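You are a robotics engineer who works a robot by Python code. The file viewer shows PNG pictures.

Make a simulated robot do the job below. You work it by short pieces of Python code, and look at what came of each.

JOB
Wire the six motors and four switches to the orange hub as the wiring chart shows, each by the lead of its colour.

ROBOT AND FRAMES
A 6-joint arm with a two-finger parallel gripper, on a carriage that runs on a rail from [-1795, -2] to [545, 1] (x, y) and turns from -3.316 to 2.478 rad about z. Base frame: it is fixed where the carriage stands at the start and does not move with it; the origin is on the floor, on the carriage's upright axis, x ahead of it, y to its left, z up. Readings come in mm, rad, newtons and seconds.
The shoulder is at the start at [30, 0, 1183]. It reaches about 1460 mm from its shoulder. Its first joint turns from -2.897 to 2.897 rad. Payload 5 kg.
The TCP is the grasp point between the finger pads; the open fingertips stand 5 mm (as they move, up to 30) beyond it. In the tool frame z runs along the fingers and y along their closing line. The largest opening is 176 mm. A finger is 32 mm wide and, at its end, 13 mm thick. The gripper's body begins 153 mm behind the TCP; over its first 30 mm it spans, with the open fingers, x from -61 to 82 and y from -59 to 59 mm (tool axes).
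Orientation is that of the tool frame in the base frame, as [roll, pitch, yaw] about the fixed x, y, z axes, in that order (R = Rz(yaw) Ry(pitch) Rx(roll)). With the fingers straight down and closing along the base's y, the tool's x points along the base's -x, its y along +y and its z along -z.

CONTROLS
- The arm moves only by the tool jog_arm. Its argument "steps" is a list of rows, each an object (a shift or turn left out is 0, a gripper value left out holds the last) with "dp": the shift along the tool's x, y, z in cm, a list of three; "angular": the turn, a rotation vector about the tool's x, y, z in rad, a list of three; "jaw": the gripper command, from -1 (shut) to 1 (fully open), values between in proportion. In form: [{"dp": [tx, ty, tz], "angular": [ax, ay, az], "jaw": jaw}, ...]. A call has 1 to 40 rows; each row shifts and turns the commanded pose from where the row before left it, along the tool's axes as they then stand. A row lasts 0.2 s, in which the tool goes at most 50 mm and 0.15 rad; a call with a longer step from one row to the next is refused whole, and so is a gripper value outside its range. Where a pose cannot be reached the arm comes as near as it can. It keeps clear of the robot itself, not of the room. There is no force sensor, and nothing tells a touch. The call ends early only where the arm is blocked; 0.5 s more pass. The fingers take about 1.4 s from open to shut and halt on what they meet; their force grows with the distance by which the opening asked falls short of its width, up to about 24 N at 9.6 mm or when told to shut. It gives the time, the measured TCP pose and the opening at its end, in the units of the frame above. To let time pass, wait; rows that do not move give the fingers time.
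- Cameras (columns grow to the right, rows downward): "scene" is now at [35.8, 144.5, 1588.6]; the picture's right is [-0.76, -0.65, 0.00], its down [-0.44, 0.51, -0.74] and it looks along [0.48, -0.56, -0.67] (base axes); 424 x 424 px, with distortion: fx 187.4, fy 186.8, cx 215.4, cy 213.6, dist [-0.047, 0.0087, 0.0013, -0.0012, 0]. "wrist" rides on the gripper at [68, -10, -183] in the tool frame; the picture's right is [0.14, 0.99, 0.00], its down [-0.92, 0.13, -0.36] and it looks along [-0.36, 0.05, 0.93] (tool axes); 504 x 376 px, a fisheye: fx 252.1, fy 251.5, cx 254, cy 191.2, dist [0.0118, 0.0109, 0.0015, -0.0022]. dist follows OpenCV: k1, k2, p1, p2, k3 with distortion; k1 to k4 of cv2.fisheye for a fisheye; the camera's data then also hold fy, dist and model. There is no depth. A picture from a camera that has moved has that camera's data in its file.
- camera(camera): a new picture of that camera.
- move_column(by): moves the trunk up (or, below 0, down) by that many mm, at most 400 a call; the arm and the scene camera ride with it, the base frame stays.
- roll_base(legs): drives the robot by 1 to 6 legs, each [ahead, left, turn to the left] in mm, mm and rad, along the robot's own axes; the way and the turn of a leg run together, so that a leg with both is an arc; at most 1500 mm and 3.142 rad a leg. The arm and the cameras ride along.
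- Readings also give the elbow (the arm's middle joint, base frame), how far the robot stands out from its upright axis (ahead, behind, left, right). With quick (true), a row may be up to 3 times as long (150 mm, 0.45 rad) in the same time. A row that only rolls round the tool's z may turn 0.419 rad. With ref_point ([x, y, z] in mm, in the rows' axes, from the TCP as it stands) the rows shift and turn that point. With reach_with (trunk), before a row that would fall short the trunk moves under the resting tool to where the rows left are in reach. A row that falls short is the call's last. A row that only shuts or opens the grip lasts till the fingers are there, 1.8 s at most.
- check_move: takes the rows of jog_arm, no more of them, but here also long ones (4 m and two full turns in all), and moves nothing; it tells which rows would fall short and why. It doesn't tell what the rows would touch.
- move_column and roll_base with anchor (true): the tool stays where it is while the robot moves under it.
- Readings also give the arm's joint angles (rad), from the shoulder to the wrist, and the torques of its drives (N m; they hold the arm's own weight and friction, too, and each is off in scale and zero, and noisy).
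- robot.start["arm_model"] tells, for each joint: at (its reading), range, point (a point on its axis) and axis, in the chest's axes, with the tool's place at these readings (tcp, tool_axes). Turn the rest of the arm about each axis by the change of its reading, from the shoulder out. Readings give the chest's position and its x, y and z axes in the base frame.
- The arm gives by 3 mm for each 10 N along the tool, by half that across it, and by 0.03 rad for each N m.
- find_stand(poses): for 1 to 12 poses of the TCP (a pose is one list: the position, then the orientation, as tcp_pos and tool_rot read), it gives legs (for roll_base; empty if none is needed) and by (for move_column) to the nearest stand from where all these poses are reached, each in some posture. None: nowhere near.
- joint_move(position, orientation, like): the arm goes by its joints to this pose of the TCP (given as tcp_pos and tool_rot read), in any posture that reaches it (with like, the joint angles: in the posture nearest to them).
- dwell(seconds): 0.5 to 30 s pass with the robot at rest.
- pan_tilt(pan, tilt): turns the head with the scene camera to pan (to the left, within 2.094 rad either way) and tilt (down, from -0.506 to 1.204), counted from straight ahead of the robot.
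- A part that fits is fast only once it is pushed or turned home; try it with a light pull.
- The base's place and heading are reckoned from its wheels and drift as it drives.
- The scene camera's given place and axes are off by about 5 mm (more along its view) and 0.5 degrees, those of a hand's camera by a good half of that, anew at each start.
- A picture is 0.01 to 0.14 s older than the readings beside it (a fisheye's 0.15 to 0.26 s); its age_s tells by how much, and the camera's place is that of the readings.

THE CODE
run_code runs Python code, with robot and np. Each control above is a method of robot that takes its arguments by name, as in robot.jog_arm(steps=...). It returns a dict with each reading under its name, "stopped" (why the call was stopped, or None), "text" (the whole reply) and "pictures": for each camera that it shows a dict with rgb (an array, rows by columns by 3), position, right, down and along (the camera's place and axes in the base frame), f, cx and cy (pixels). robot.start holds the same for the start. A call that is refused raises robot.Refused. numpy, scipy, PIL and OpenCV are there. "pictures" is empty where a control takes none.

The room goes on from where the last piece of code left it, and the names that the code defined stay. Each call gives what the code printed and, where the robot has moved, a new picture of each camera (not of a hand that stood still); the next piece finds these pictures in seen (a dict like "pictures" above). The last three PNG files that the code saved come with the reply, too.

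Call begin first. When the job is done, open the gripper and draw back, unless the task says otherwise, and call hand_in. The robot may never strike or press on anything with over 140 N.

Request:
begin()

```text
The code runs in /workdir/runs/start0.
time_s: 0.0
tcp_pos: [545.1, -311.1, 1104.9]
tool_rot: [3.141, 0.0, 3.141]
width: 175.6
joint angles: [0.543, 0.36, 0.0, 2.1, 0.0, 0.682, -0.543]
joint torques: [-2.62, -51.52, 1.74, -14.17, 1.27, 0.5, 0.16]
elbow: [260.2, -138.9, 1776.7]
trunk travel left (down, up): [-150.0, 200.0]
robot x, y, heading: [0.2, -4.9, 0.004]
stands out: [775.0, 2025.0, 344.0, 431.0]
chest position: [-0.1, 0.3, 1184.0]
chest axes: [[1.0, 0.0, 0.0], [0.0, 1.0, 0.0], [0.0, 0.0, 1.0]]
head pan, tilt: [-0.864, 0.738]
at 0 s; pictures: scene, wrist
```

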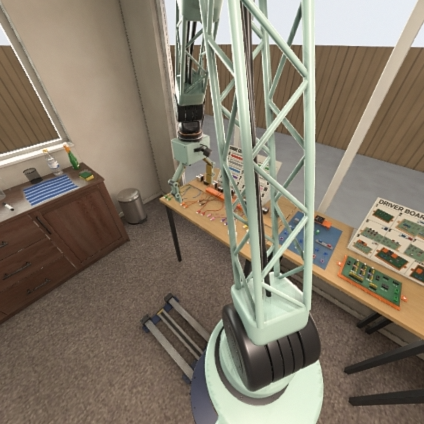

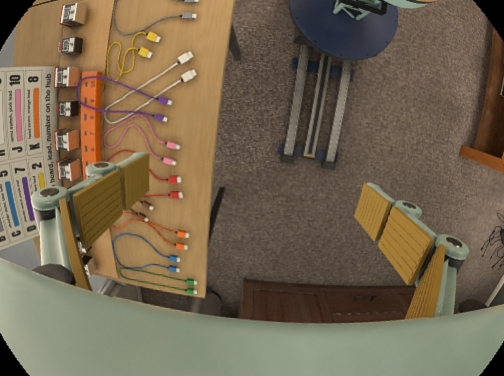

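```python
import cv2, pprint
from PIL import Image
s=robot.start
for k,v in s.items():
    if k!='pictures': print(k, v)
for k,p in s['pictures'].items():
    print(k,{a:b for a,b in p.items() if a!='rgb'})
    Image.fromarray(p['rgb']).resize((p['rgb'].shape[1]*3,p['rgb'].shape[0]*3),Image.LANCZOS).save(k+'0.png')
```

```text
stopped None
text time_s: 0.0
tcp_pos: [545.1, -311.1, 1104.9]
tool_rot: [3.141, 0.0, 3.141]
width: 175.6
joint angles: [0.543, 0.36, 0.0, 2.1, 0.0, 0.682, -0.543]
joint torques: [-2.62, -51.52, 1.74, -14.17, 1.27, 0.5, 0.16]
elbow: [260.2, -138.9, 1776.7]
trunk travel left (down, up): [-150.0, 200.0]
robot x, y, heading: [0.2, -4.9, 0.004]
stands out: [775.0, 2025.0, 344.0, 431.0]
chest position: [-0.1, 0.3, 1184.0]
chest axes: [[1.0, 0.0, 0.0], [0.0, 1.0, 0.0], [0.0, 0.0, 1.0]]
head pan, tilt: [-0.864, 0.738]
time_s 0.0
tcp_pos [545.1, -311.1, 1104.9]
tool_rot [3.141, 0.0, 3.141]
width 175.6
joint angles [0.543, 0.36, 0.0, 2.1, 0.0, 0.682, -0.543]
joint torques [-2.62, -51.52, 1.74, -14.17, 1.27, 0.5, 0.16]
elbow [260.2, -138.9, 1776.7]
trunk travel left (down, up) [-150.0, 200.0]
robot x, y, heading [0.2, -4.9, 0.004]
stands out [775.0, 2025.0, 344.0, 431.0]
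chest position [-0.1, 0.3, 1184.0]
chest axes [[1.0, 0.0, 0.0], [0.0, 1.0, 0.0], [0.0, 0.0, 1.0]]
head pan, tilt [-0.864, 0.738]
arm_model {'at': [0.5428, 0.35867, 0.0, 2.09981, -0.00017, 0.68295, -0.5428], 'range': [[-2.86234, 2.86234], [-1.46608, 2.05949], [0.0, 0.0], [0.03491, 2.56563], [-2.86234, 2.86234], [-2.00713, 2.00713], [-3.00197, 3.00197]], 'point': [[30.0, 0.0, -178.0], [30.0, 0.0, 0.0], [88.6, -35.3, 182.5], [261.4, -139.6, 592.4], [372.6, -206.7, 504.1], [545.5, -311.0, 256.0], [545.5, -311.0, 186.0]], 'axis': [[0.0, 0.0, -1.0], [0.5166, 0.8562, 0.0], [0.0, 0.0, 0.0], [0.5166, 0.8562, 0.0], [0.5405, -0.3261, -0.7756], [0.5165, 0.8563, -0.0001], [0.0, -0.0001, -1.0]], 'slides': [False, False, False, False, False, False, False], 'tcp': [545.5, -311.0, -77.0], 'tool_axes': [[-1.0, -0.0001, 0.0], [-0.0001, 1.0, -0.0001], [0.0, -0.0001, -1.0]]}
scene {'position': array([  35.8,  144.5, 1588.6]), 'right': array([-0.7604, -0.6494,  0.    ]), 'down': array([-0.4368,  0.5114, -0.74  ]), 'along': array([ 0.4806, -0.5627, -0.6726]), 'f': 187.4, 'cx': 215.4, 'cy': 213.6, 'fy': 186.8, 'dist': array([-0.047 ,  0.0087,  0.0013, -0.0012,  0.    ]), 'model': 'radial', 'age_s': 0.044}
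wrist {'position': array([ 477.5, -320.7, 1289.8]), 'right': array([-1.406e-01,  9.901e-01,  7.000e-04]), 'down': array([0.9228, 0.1308, 0.3625]), 'along': array([ 0.3588,  0.0516, -0.932 ]), 'f': 252.1, 'cx': 254.0, 'cy': 191.2, 'fy': 251.5, 'dist': array([ 0.0118,  0.0109,  0.0015, -0.0022]), 'model': 'fisheye', 'age_s': 0.181}
at 0 s; pictures: scene0.png, wrist0.png
```

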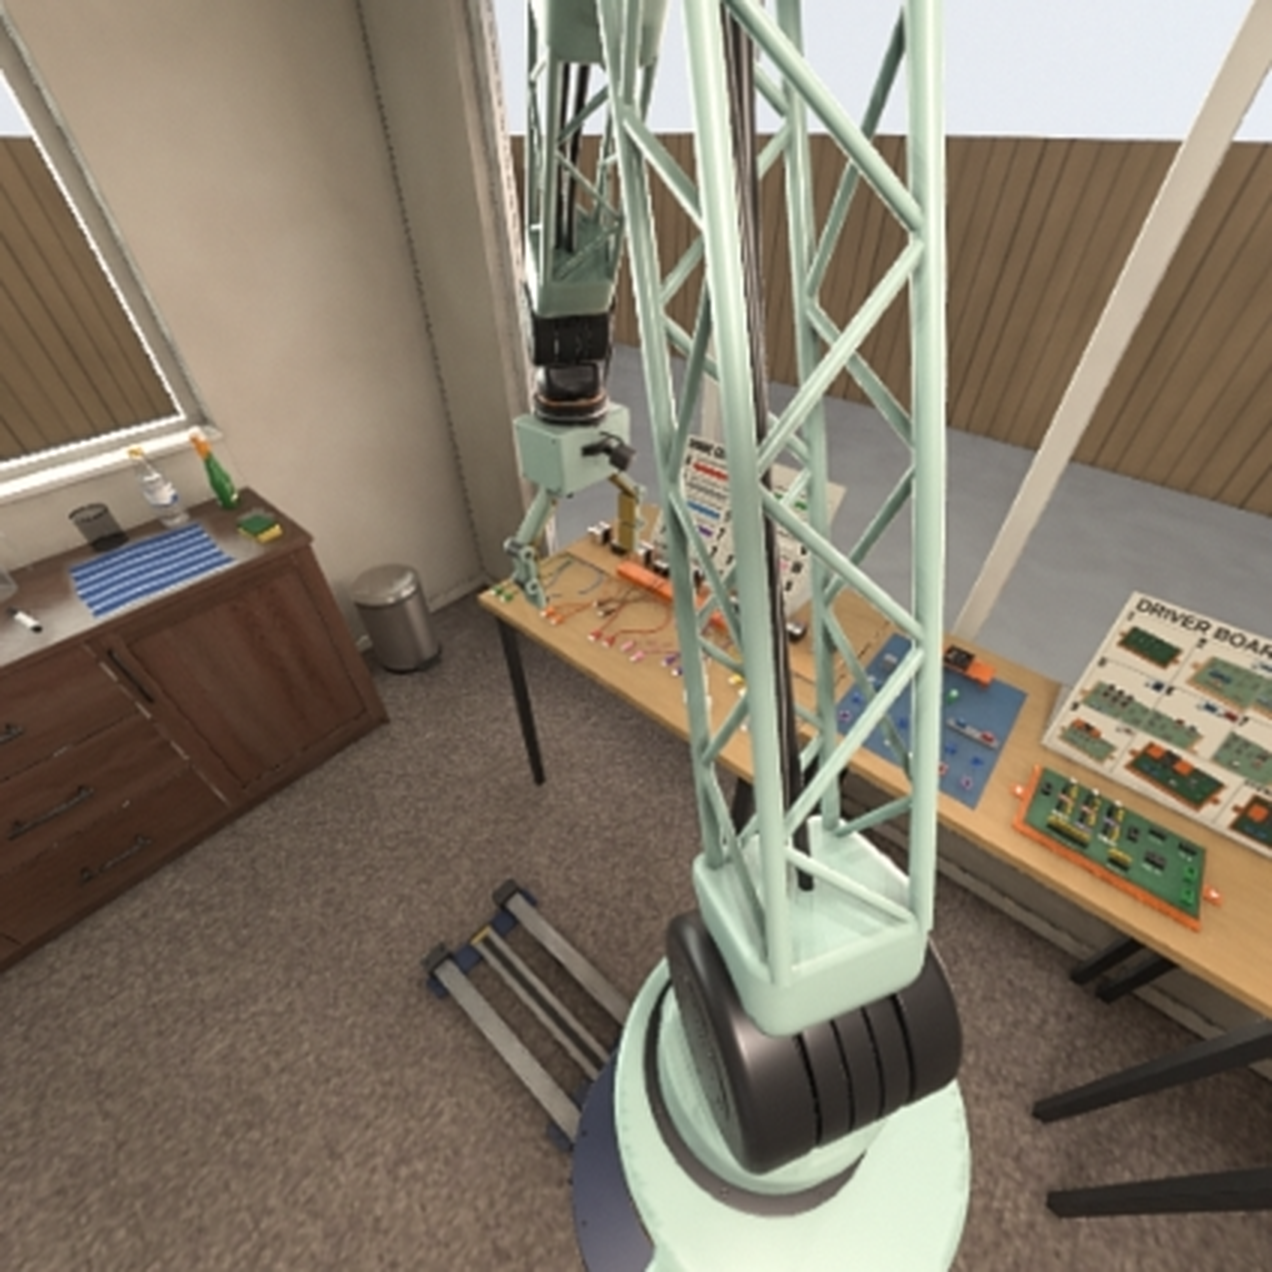

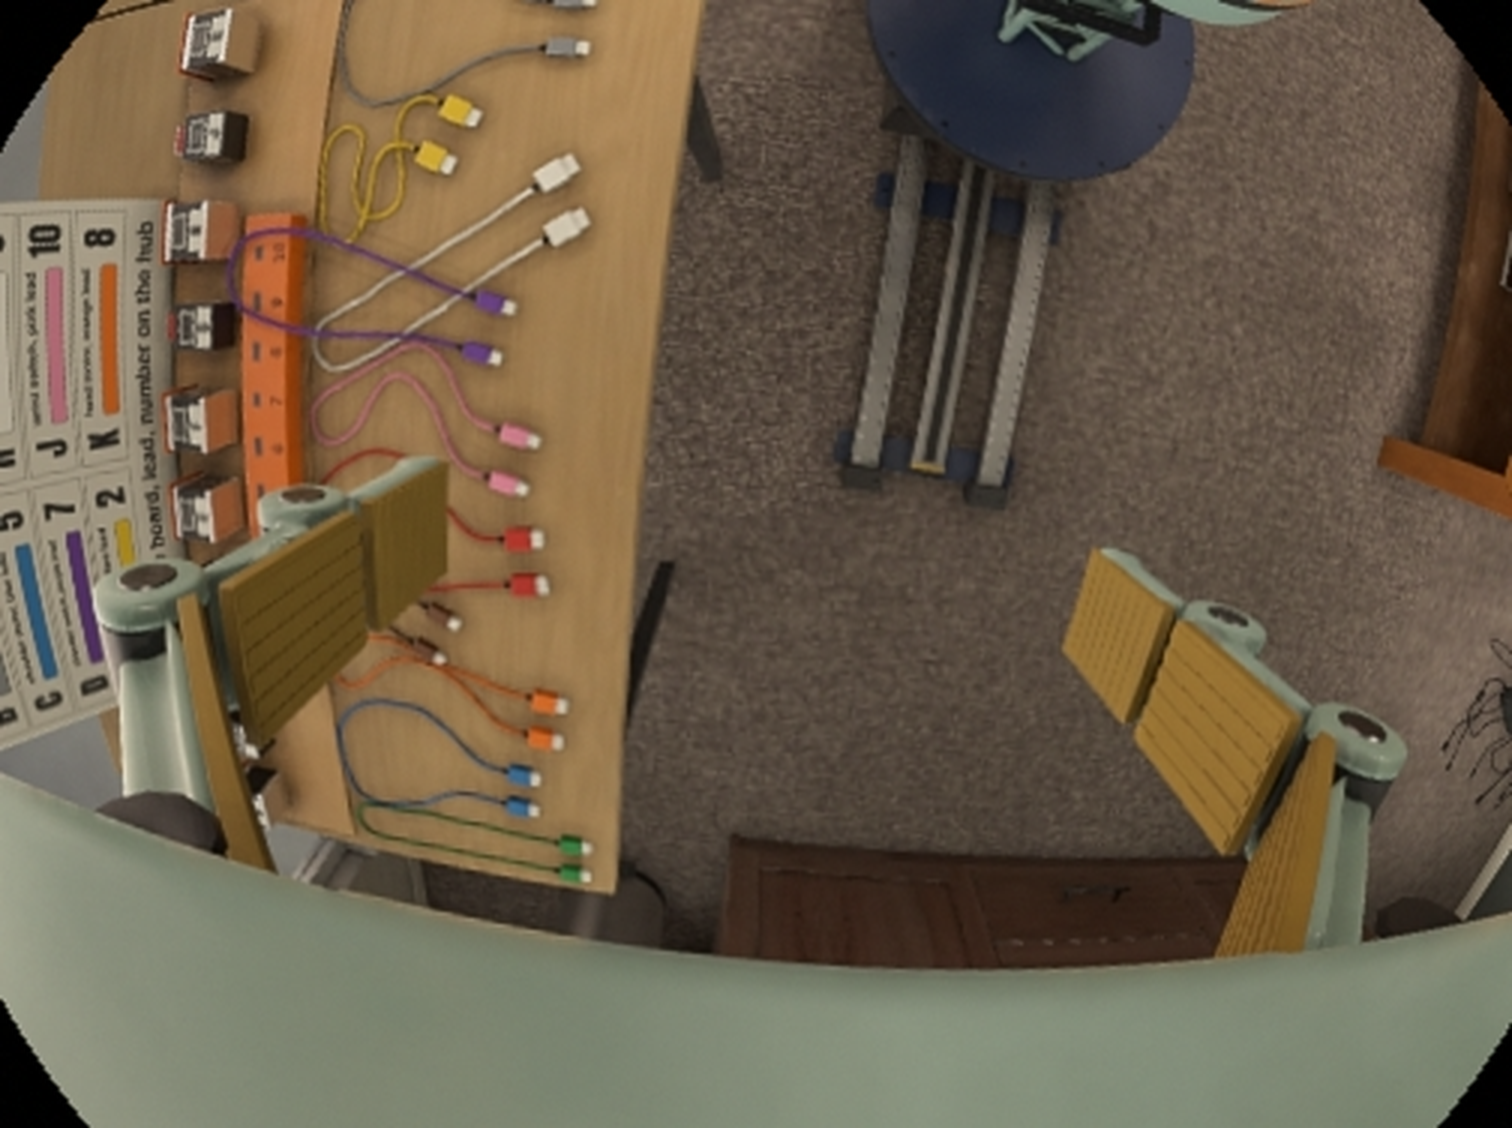

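```python
import time
from scipy.spatial.transform import Rotation as Rot
from PIL import ImageDraw
def Rm(rpy): return Rot.from_euler('xyz',rpy).as_matrix()
def camR(p): return np.array([p['right'],p['down'],p['along']]).T
def proj(p,X):
    X=np.atleast_2d(np.asarray(X,float))
    c=(X-np.asarray(p['position']))@camR(p)
    d=p['dist']
    if p['model']=='fisheye':
        r=np.hypot(c[:,0],c[:,1])+1e-12
        th=np.arctan2(r,c[:,2])
        td=th*(1+d[0]*th**2+d[1]*th**4+d[2]*th**6+d[3]*th**8)
        return np.c_[p['f']*td*c[:,0]/r+p['cx'],p['fy']*td*c[:,1]/r+p['cy']]
    x=c[:,0]/c[:,2];y=c[:,1]/c[:,2];r2=x*x+y*y
    k=1+d[0]*r2+d[1]*r2**2+d[4]*r2**3
    xd=x*k+2*d[2]*x*y+d[3]*(r2+2*x*x); yd=y*k+d[2]*(r2+2*y*y)+2*d[3]*x*y
    return np.c_[p['f']*xd+p['cx'],p['fy']*yd+p['cy']]
def ray(p,uv):
    uv=np.atleast_2d(np.asarray(uv,float))
    d=p['dist']
    xd=(uv[:,0]-p['cx'])/p['f'];yd=(uv[:,1]-p['cy'])/p['fy']
    if p['model']=='fisheye':
        td=np.hypot(xd,yd)+1e-12;th=td.copy()
        for i in range(20): th=td/(1+d[0]*th**2+d[1]*th**4+d[2]*th**6+d[3]*th**8)
        c=np.c_[np.sin(th)*xd/td,np.sin(th)*yd/td,np.cos(th)]
    else:
        K=np.array([[p['f'],0,p['cx']],[0,p['fy'],p['cy']],[0,0,1]])
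        n=cv2.undistortPoints(uv.reshape(-1,1,2),K,np.array(d)).reshape(-1,2)
        c=np.c_[n,np.ones(len(n))];c/=np.linalg.norm(c,axis=1)[:,None]
    return c@camR(p).T
def onz(p,uv,z):
    r=ray(p,uv);o=np.asarray(p['position'])
    return o+r*((z-o[2])/r[:,2])[:,None]
def onplane(p,uv,ax,val):
    r=ray(p,uv);o=np.asarray(p['position'])
    return o+r*((val-o[ax])/r[:,ax])[:,None]
def tri(obs):
    A=np.zeros((3,3));b=np.zeros(3)
    for p,uv in obs:
        r=ray(p,uv)[0];M=np.eye(3)-np.outer(r,r);A+=M;b+=M@np.asarray(p['position'])
    X=np.linalg.solve(A,b)
    return X,[np.round(proj(p,X)[0]-np.array(uv),1).tolist() for p,uv in obs]
S0=robot.start['pictures']
w=S0['wrist'];sc=S0['scene']
print(tri([(w,(615/3,890/3)),(sc,(478/3,597/3))]))
print(tri([(w,(547/3,738/3)),(sc,(548/3,617/3))]))
```

```text
(array([ 996.34581666, -382.78462735,  794.02724505]), [[-0.0, 0.1], [0.0, 0.1]])
(array([ 839.67257773, -449.84250203,  778.74102223]), [[-0.6, -1.7], [-0.6, -0.3]])
at 0 s; pictures: none, as the robot has not moved
```

```python
class St: pass
G=St(); G.last=robot.start; G.jaw=1.0
G.p=np.array(robot.start['tcp_pos'],float); G.R=Rm(robot.start['tool_rot'])
def upd(r):
    G.last=r
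    if r.get('stopped'): print('STOPPED',r['stopped'])
    return r
def cur():
    return np.array(G.last['tcp_pos'],float),Rm(G.last['tool_rot'])
def rows_to(p0,R0,p1,R1,step=40,astep=0.13,jaw=None):
    p1=np.asarray(p1,float)
    rv=Rot.from_matrix(R0.T@R1).as_rotvec()
    n=int(max(1,np.ceil(np.linalg.norm(p1-p0)/step),np.ceil(np.linalg.norm(rv)/astep)))
    rows=[];R=R0.copy();dR=Rot.from_rotvec(rv/n).as_matrix()
    for i in range(n):
        row={'dp':(R.T@((p1-p0)/n)/10).tolist(),'angular':(rv/n).tolist()}
        if jaw is not None: row['jaw']=float(jaw)
        rows.append(row);R=R@dR
    return rows
def goto(p1,R1=None,step=40,astep=0.13,jaw=None,verbose=True):
    if R1 is None: R1=G.R
    rows=rows_to(G.p,G.R,p1,R1,step,astep,jaw)
    for i in range(0,len(rows),40):
        r=upd(robot.jog_arm(steps=rows[i:i+40]))
        if r.get('stopped'):
            G.p,G.R=cur(); return r
    G.p=np.asarray(p1,float).copy();G.R=R1.copy()
    if jaw is not None: G.jaw=jaw
    p,R=cur()
    if verbose: print('at',p,'err',np.round(p-G.p,1),np.round(Rot.from_matrix(R@G.R.T).as_rotvec(),3),'w',r['width'],'q',r['joint angles'])
    return r
def Rz(a): return Rot.from_euler('z',a,degrees=True).as_matrix()
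def Rx(a): return Rot.from_euler('x',a,degrees=True).as_matrix()
def Ry(a): return Rot.from_euler('y',a,degrees=True).as_matrix()
RD=np.array([[-1,0,0],[0,1,0],[0,0,-1.]])
def cam(name='wrist'):
    r=robot.camera(camera=name); return r['pictures'][name]
def save(p,fn,s=3,box=None,rot=0):
    im=Image.fromarray(p['rgb'])
    if box: im=im.crop(box)
    im=im.resize((int(im.width*s),int(im.height*s)),Image.LANCZOS)
    if rot: im=im.rotate(rot,expand=True)
    im.save(fn)
# tool x toward -Y (camera on far side, looks back) or +Y
RA=Rz(-90)@RD  # tool x=+Y
RB=Rz(90)@RD   # tool x=-Y
print(RA.round(2),RB.round(2))
for uv in [(0,200),(0,740),(165,200),(275,215),(215,45)]:
    print(uv,onz(w,np.array(uv)/3,800))
r=goto([545,-480,1105],RA)
print(r['text']); print(r['pictures'].keys())
```

```text
[[-0.  1.  0.]
 [ 1.  0.  0.]
 [ 0.  0. -1.]] [[-0. -1.  0.]
 [-1.  0.  0.]
 [ 0.  0. -1.]]
(0, 200) [[  405.4071759  -1020.22302181   800.        ]]
(0, 740) [[ 1015.72509288 -1191.1181274    800.        ]]
(165, 200) [[ 425.91519311 -788.7734173   800.        ]]
(275, 215) [[ 442.98243426 -675.25921592  800.        ]]
(215, 45) [[ 306.54301947 -753.24008605  800.        ]]
at [ 546.6 -479.7 1106.4] err [1.6 0.3 1.4] [-0.001 -0.001 -0.003] w 175.6 q [0.749, 0.478, 0.0, 1.874, 0.0, 0.787, 0.824]
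time_s: 3.2
tcp_pos: [546.6, -479.7, 1106.4]
tool_rot: [3.141, 0.001, 1.568]
width: 175.6
joint angles: [0.749, 0.478, 0.0, 1.874, 0.0, 0.787, 0.824]
joint torques: [-1.54, -62.14, 2.41, -15.07, 1.19, 0.44, 0.03]
elbow: [276.6, -232.4, 1738.1]
joints allow a turn about the tool's z of: [2.094, -3.84]
trunk travel left (down, up): [-150.0, 200.0]
robot x, y, heading: [0.2, -4.9, 0.004]
stands out: [775.0, 2025.0, 344.0, 551.0]
chest position: [0.0, 0.5, 1184.0]
chest axes: [[1.0, 0.0001, -0.0001], [-0.0001, 1.0, -0.0002], [0.0001, 0.0002, 1.0]]
head pan, tilt: [-0.864, 0.738]
dict_keys([])
at 3 s; pictures: scene, wrist
```

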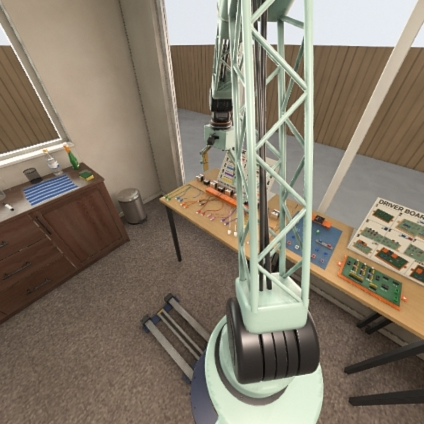

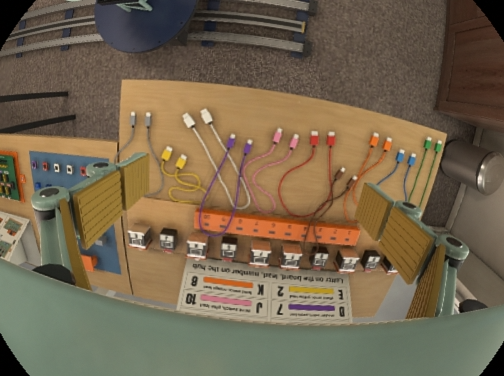

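```python
P1=seen['wrist']
save(P1,'a.png',4,(100,70,460,330),180)
r=goto([545,-480,1150],Rx(-25)@RA)
P2=cam()
save(P2,'b.png',3,None,180)
```

```text
at [ 545.4 -480.  1151.6] err [0.4 0.  1.6] [ 0.001 -0.001 -0.003] w 175.6 q [0.581, 0.361, 0.0, 2.053, -0.686, 0.59, 1.545]
at 5 s; pictures: scene, wrist, a.png, b.png
```

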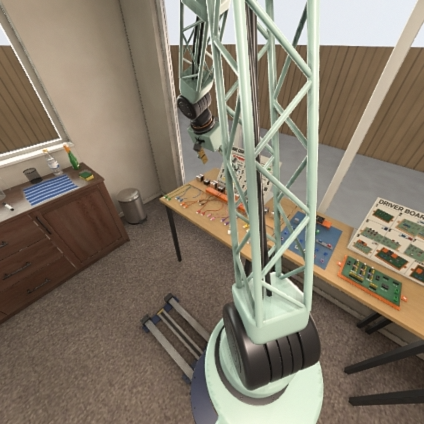

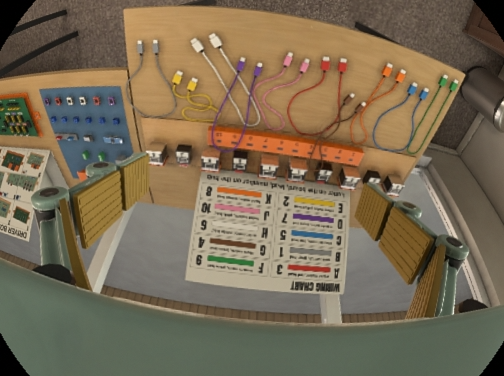

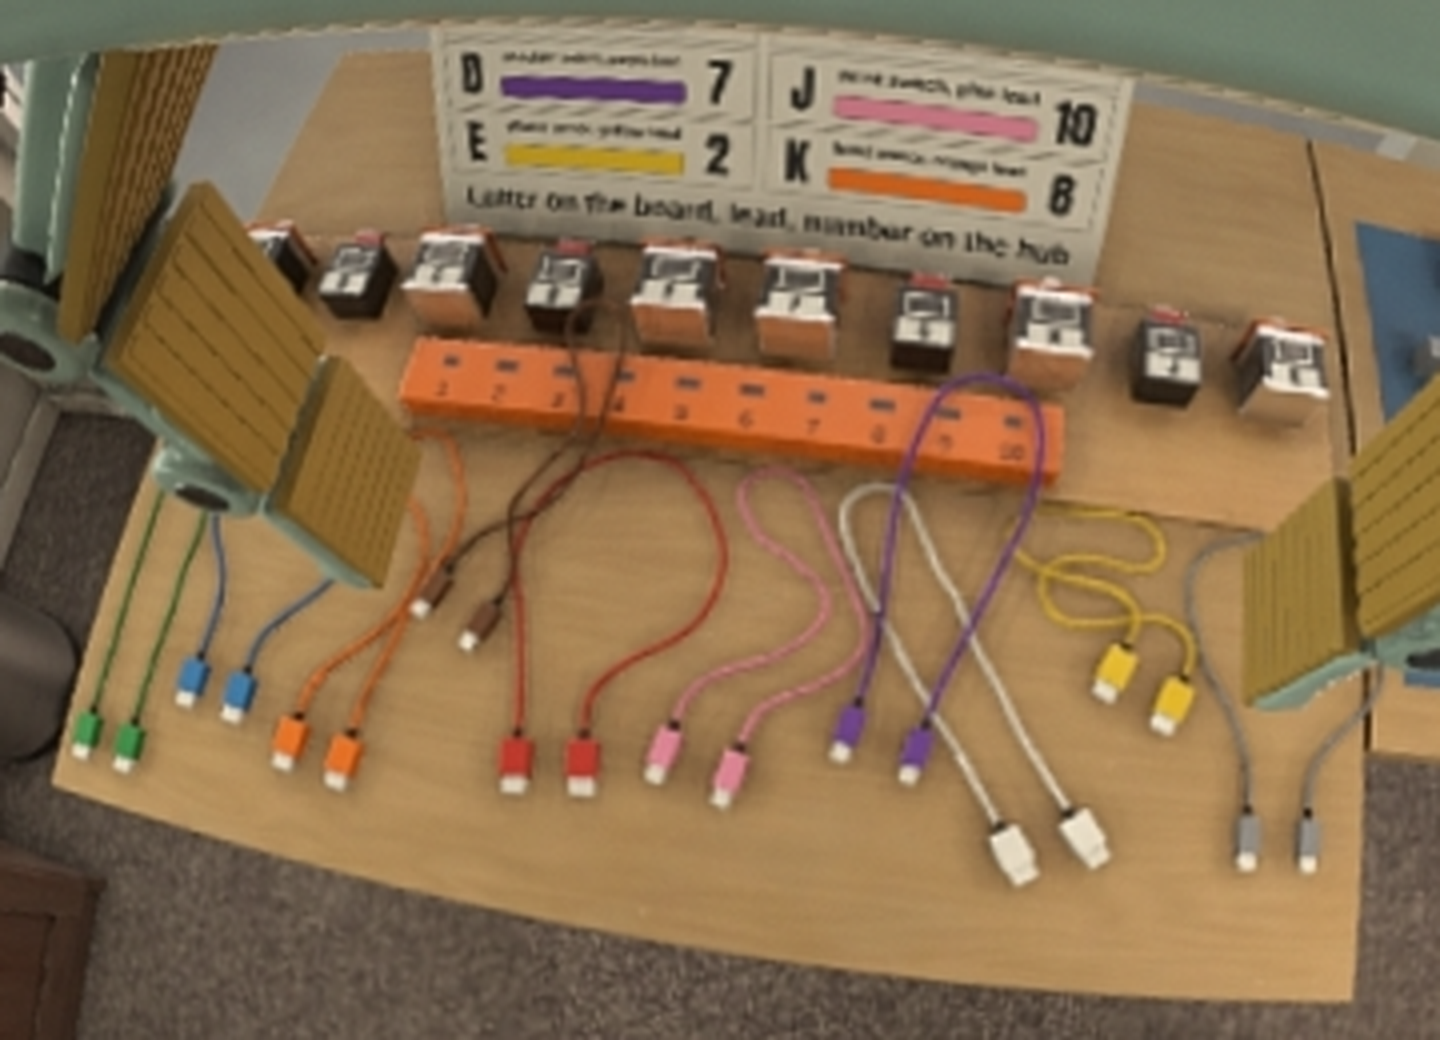

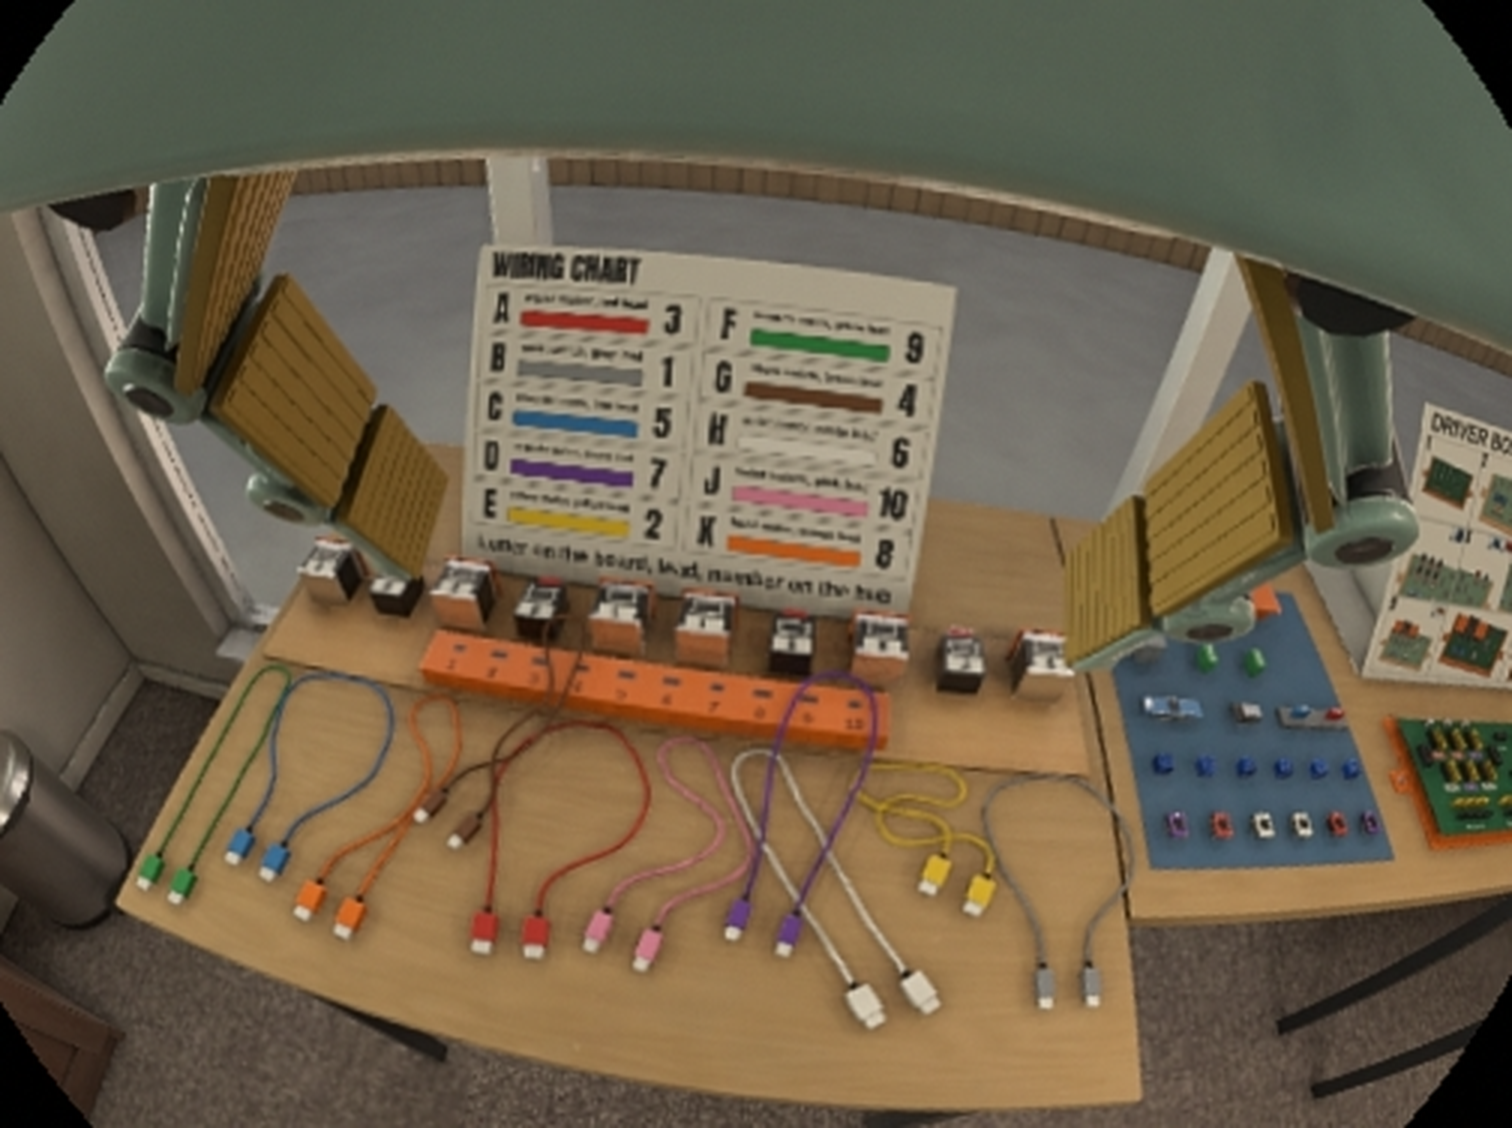

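```python
def a2(u,v): return (460-(u+0.5)/4-0.5, 330-(v+0.5)/4-0.5)
def b2(u,v): return (504-(u+0.5)/3-0.5, 376-(v+0.5)/3-0.5)
def w2(u,v): return ((u+.5)/3-.5,(v+.5)/3-.5)
print('corner',tri([(P1,a2(52,787)),(P2,b2(117,905)),(w,w2(615,890))]))
print('corner2',tri([(P1,a2(1352,999)),(P2,b2(1141,1099))]))
print('port10',tri([(P1,a2(1014,421)),(P2,b2(855,705)),(w,w2(259,253))]))
print('port7',tri([(P1,a2(817,397)),(P2,b2(717,688)),(w,w2(257,399))]))
print('port1',tri([(P1,a2(451,360)),(P2,b2(459,648))]))
print('red',tri([(P1,a2(515,757)),(P2,b2(485,925)),(w,w2(523,586))]))
print('grey',tri([(P1,a2(1247,832)),(P2,b2(1045,980)),(w,w2(560,47))]))
print('dev8',tri([(P1,a2(1052,310)),(P2,b2(882,632)),(w,w2(186,230))]))
print('chart bl',tri([(P1,a2(1092,283)),(P2,b2(908,612)),(w,w2(165,200))]))
ims=[]
FP={}
for jaw in [-0.5,-0.75,-1]:
    r=upd(robot.jog_arm(steps=[{'jaw':jaw}])); G.jaw=jaw
    print(r['width'],r['tcp_pos'])
    p=cam(); FP[jaw]=(p,r); ims.append(p['rgb'][120:330,130:380])
Image.fromarray(np.hstack(ims)).resize((750*2,210*2),Image.LANCZOS).save('a.png')
```

```text
corner (array([1030.27821851, -389.14150455,  757.82651307]), [[-0.6, -0.1], [1.3, 0.2], [-0.3, -0.5]])
corner2 (array([ 245.17406791, -391.94323685,  773.27560507]), [[-0.3, -0.2], [0.4, 0.2]])
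port10 (array([ 467.47270711, -691.73231909,  797.74926765]), [[0.4, -0.8], [0.7, 0.6], [-0.3, -1.1]])
port7 (array([ 578.62217517, -694.38555705,  793.11213217]), [[0.0, -0.6], [0.8, 0.5], [-0.2, -0.9]])
port1 (array([ 816.63433708, -712.99013474,  764.45982706]), [[-0.8, -0.1], [0.7, 0.2]])
red (array([ 706.89145315, -471.02765976,  779.10570032]), [[-0.3, -0.4], [1.2, 0.2], [-0.4, -0.8]])
grey (array([ 318.48128063, -480.24330189,  778.89620366]), [[-0.3, -0.3], [0.8, -0.2], [-0.4, -0.4]])
dev8 (array([ 446.31040827, -776.19140801,  791.30741108]), [[0.2, -1.1], [1.2, 0.1], [-1.0, -1.3]])
chart bl (array([ 421.24984723, -803.56143784,  790.20147449]), [[0.3, -0.8], [0.8, -0.3], [-1.1, -1.0]])
44.3 [545.3, -480.4, 1151.3]
21.9 [545.3, -480.4, 1151.3]
0.0 [545.3, -480.4, 1151.3]
at 8 s; pictures: scene, wrist, a.png
```

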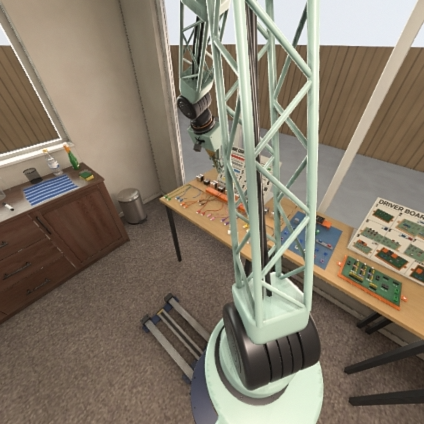

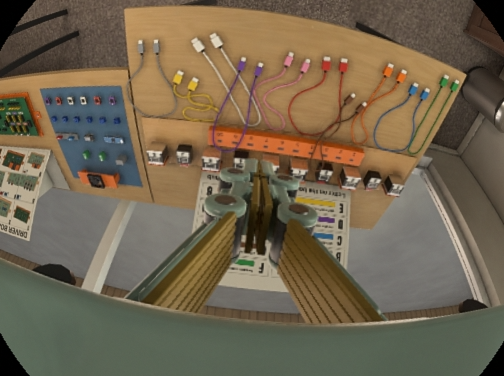

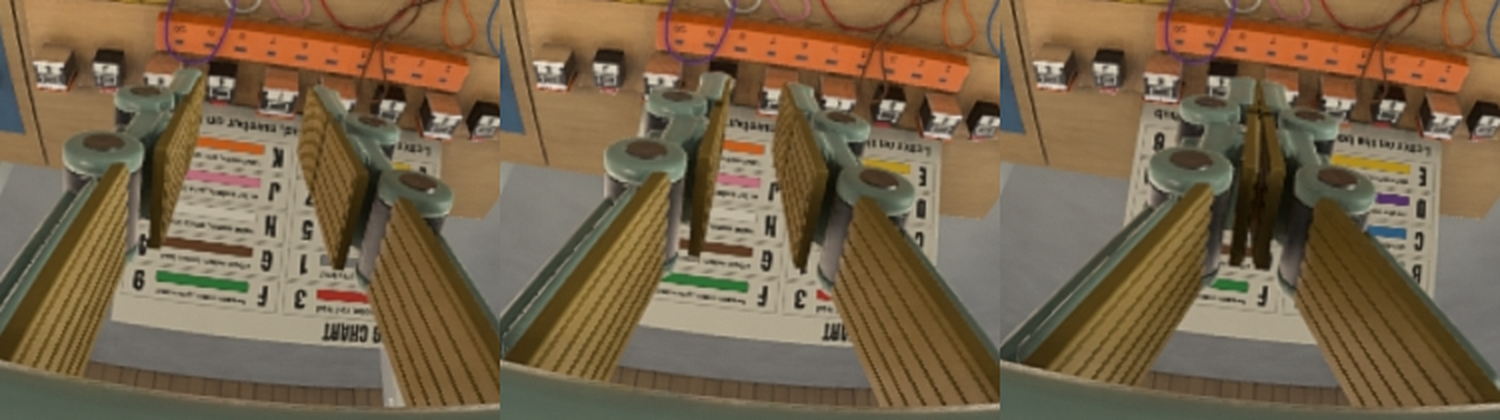

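```python
DB=[]
def snap(tag=''):
    r=robot.camera(camera='wrist'); p=r['pictures']['wrist']
    if 'tcp_pos' in r: G.last=r
    p['tp'],p['tR']=cur(); p['tag']=tag; p['w']=G.last['width']
    DB.append(p); return p
r=robot.camera(camera='wrist'); print(r.keys()); print(r['text'])
goto([620,-520,1050],Rx(-25)@RA,jaw=1.0); robot.dwell(seconds=1)
p=snap(); save(p,'a.png',3,None,180)
for x in [800,620,440]:
    goto([x,-600,930],RA); p=snap()
save(DB[1],'b.png',3,None,180);save(DB[3],'c.png',3,None,180)
```

```text
dict_keys(['stopped', 'text', 'taken', 'pictures'])
taken
at [ 621.7 -517.9 1049.7] err [ 1.7  2.1 -0.3] [-0.005 -0.001  0.   ] w 175.7 q [0.567, 0.569, 0.0, 1.943, -0.801, 0.524, 1.684]
at [ 801.6 -598.9  931.5] err [1.6 1.1 1.5] [0.002 0.007 0.001] w 176.0 q [0.66, 0.995, 0.0, 1.192, -0.003, 0.962, 0.911]
at [ 620.9 -599.1  931.3] err [0.9 0.9 1.3] [ 0.    -0.016  0.001] w 176.0 q [0.796, 0.812, 0.0, 1.637, 0.014, 0.681, 0.764]
at [ 439.7 -599.4  931.6] err [-0.3  0.6  1.6] [-0.002 -0.012 -0.001] w 176.0 q [0.976, 0.698, 0.0, 1.929, 0.021, 0.506, 0.576]
at 15 s; pictures: scene, wrist, a.png, b.png, c.png
```

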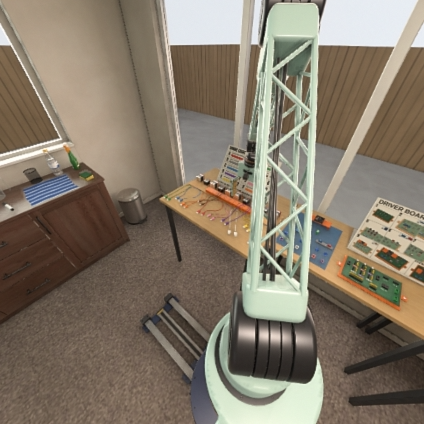

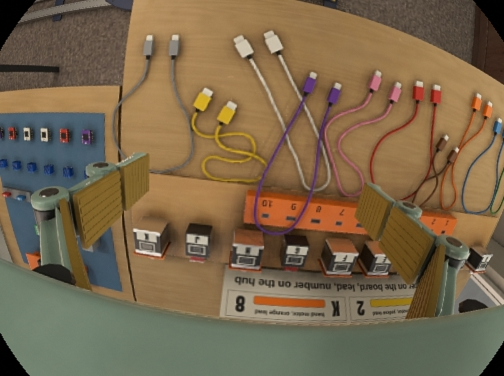

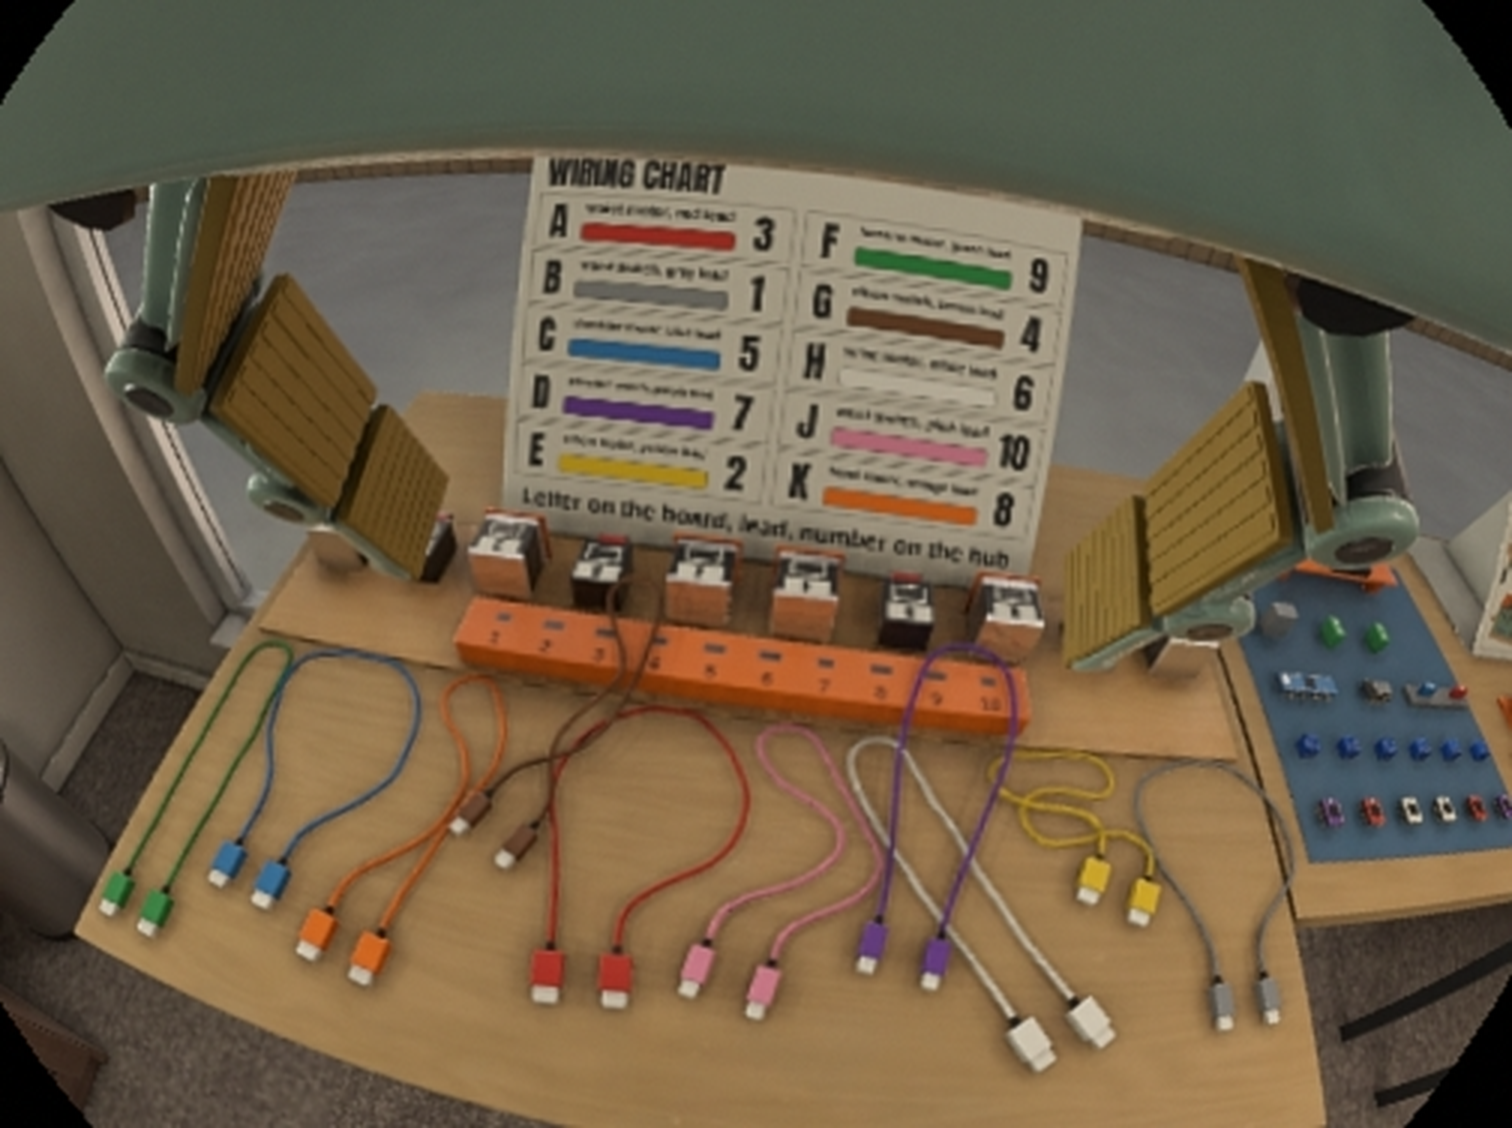

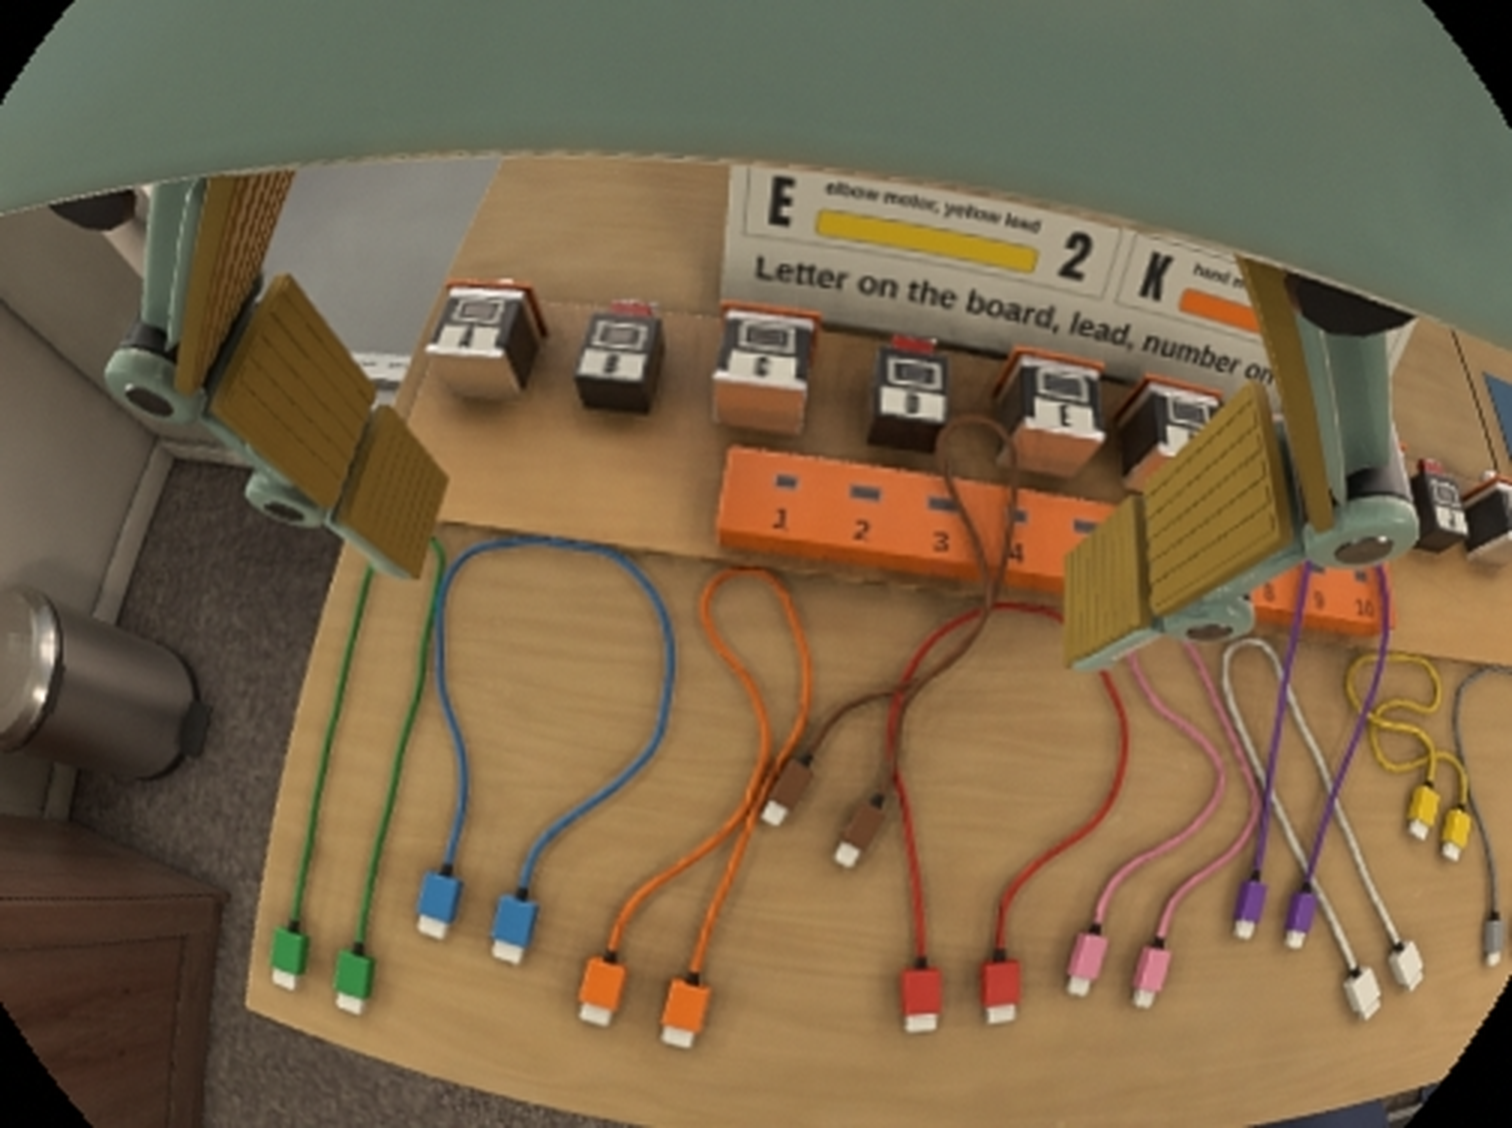

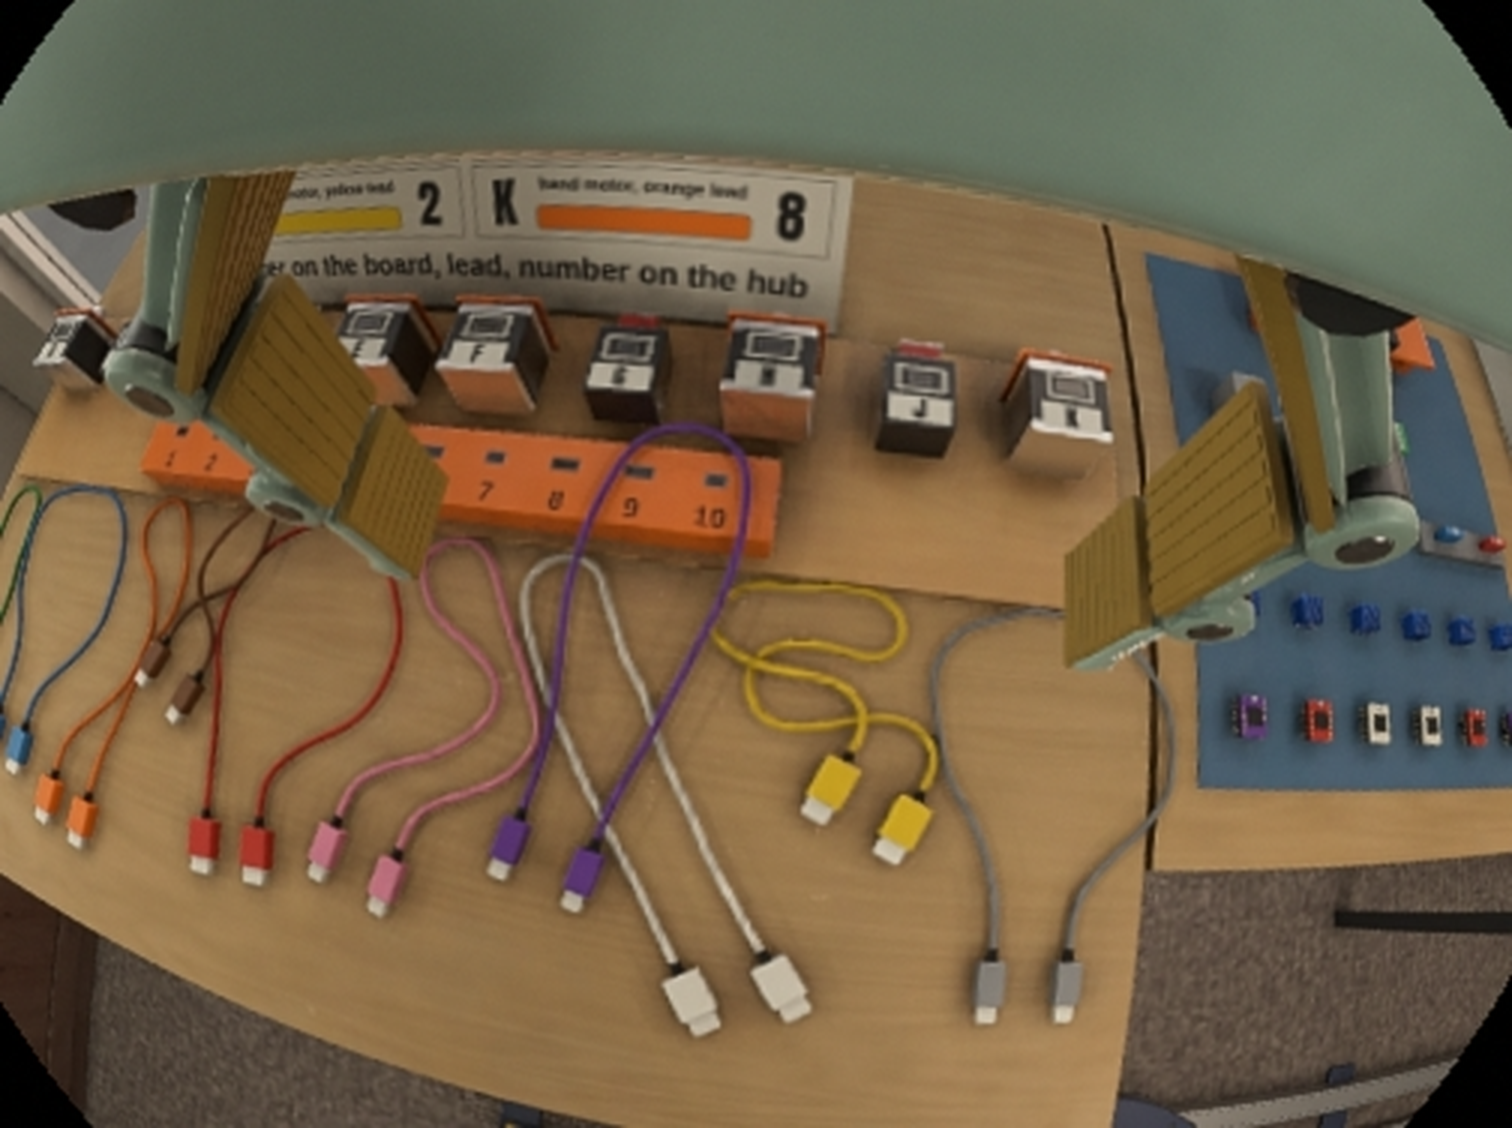

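```python
goto([380,-540,1000],RA)
r=upd(robot.roll_base(legs=[[280,0,0]])); print(r['text'])
r=upd(robot.dwell(seconds=1)); print(r['text'])
G.p,G.R=cur()
p=cam(); 
tp,tR=cur()
print(tR.T@(p['position']-tp), (tR.T@camR(p)).T)
print(DB[1]['tR'].T@(DB[1]['position']-DB[1]['tp']))
```

```text
at [ 380.9 -538.3 1001. ] err [0.9 1.7 1. ] [-0.009 -0.009 -0.001] w 176.0 q [0.995, 0.529, 0.0, 2.098, 0.003, 0.501, 0.572]
time_s: 18.0
tcp_pos: [661.1, -538.8, 1001.5]
tool_rot: [3.142, 0.001, 1.57]
width: 176.0
joint angles: [0.993, 0.534, 0.0, 2.087, -0.002, 0.52, 0.578]
joint torques: [-1.9, -62.47, 2.14, -12.87, 0.97, 0.28, 0.08]
elbow: [514.0, -309.4, 1719.0]
trunk travel left (down, up): [-150.0, 200.0]
robot x, y, heading: [276.9, -0.2, -0.002]
stands out: [500.0, 2306.0, 344.0, 610.0]
chest position: [279.3, -0.7, 1183.4]
chest axes: [[1.0, 0.0001, -0.0001], [-0.0001, 1.0, 0.0], [0.0001, 0.0, 1.0]]
head pan, tilt: [-0.864, 0.738]
time_s: 19.0
tcp_pos: [660.9, -537.7, 1000.1]
tool_rot: [3.142, 0.001, 1.57]
width: 176.0
joint angles: [0.993, 0.534, 0.0, 2.087, 0.002, 0.52, 0.576]
joint torques: [-2.62, -61.38, 2.52, -11.67, 1.06, 0.48, 0.08]
elbow: [514.0, -309.4, 1719.0]
trunk travel left (down, up): [-150.0, 200.0]
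robot x, y, heading: [278.6, 1.4, -0.006]
stands out: [500.0, 2306.0, 344.0, 610.0]
chest position: [281.5, 0.0, 1182.9]
chest axes: [[1.0, 0.0001, 0.0], [-0.0001, 1.0, 0.0], [0.0, 0.0, 1.0]]
head pan, tilt: [-0.864, 0.738]
[  68.10977729   -9.12895768 -183.06449784] [[ 1.40288308e-01  9.90088418e-01 -6.43597410e-04]
 [-9.23158223e-01  1.30587591e-01 -3.61630247e-01]
 [-3.58027333e-01  5.13656539e-02  9.32337647e-01]]
[  67.07704924   -9.62838705 -183.30672009]
at 19 s; pictures: scene, wrist
```

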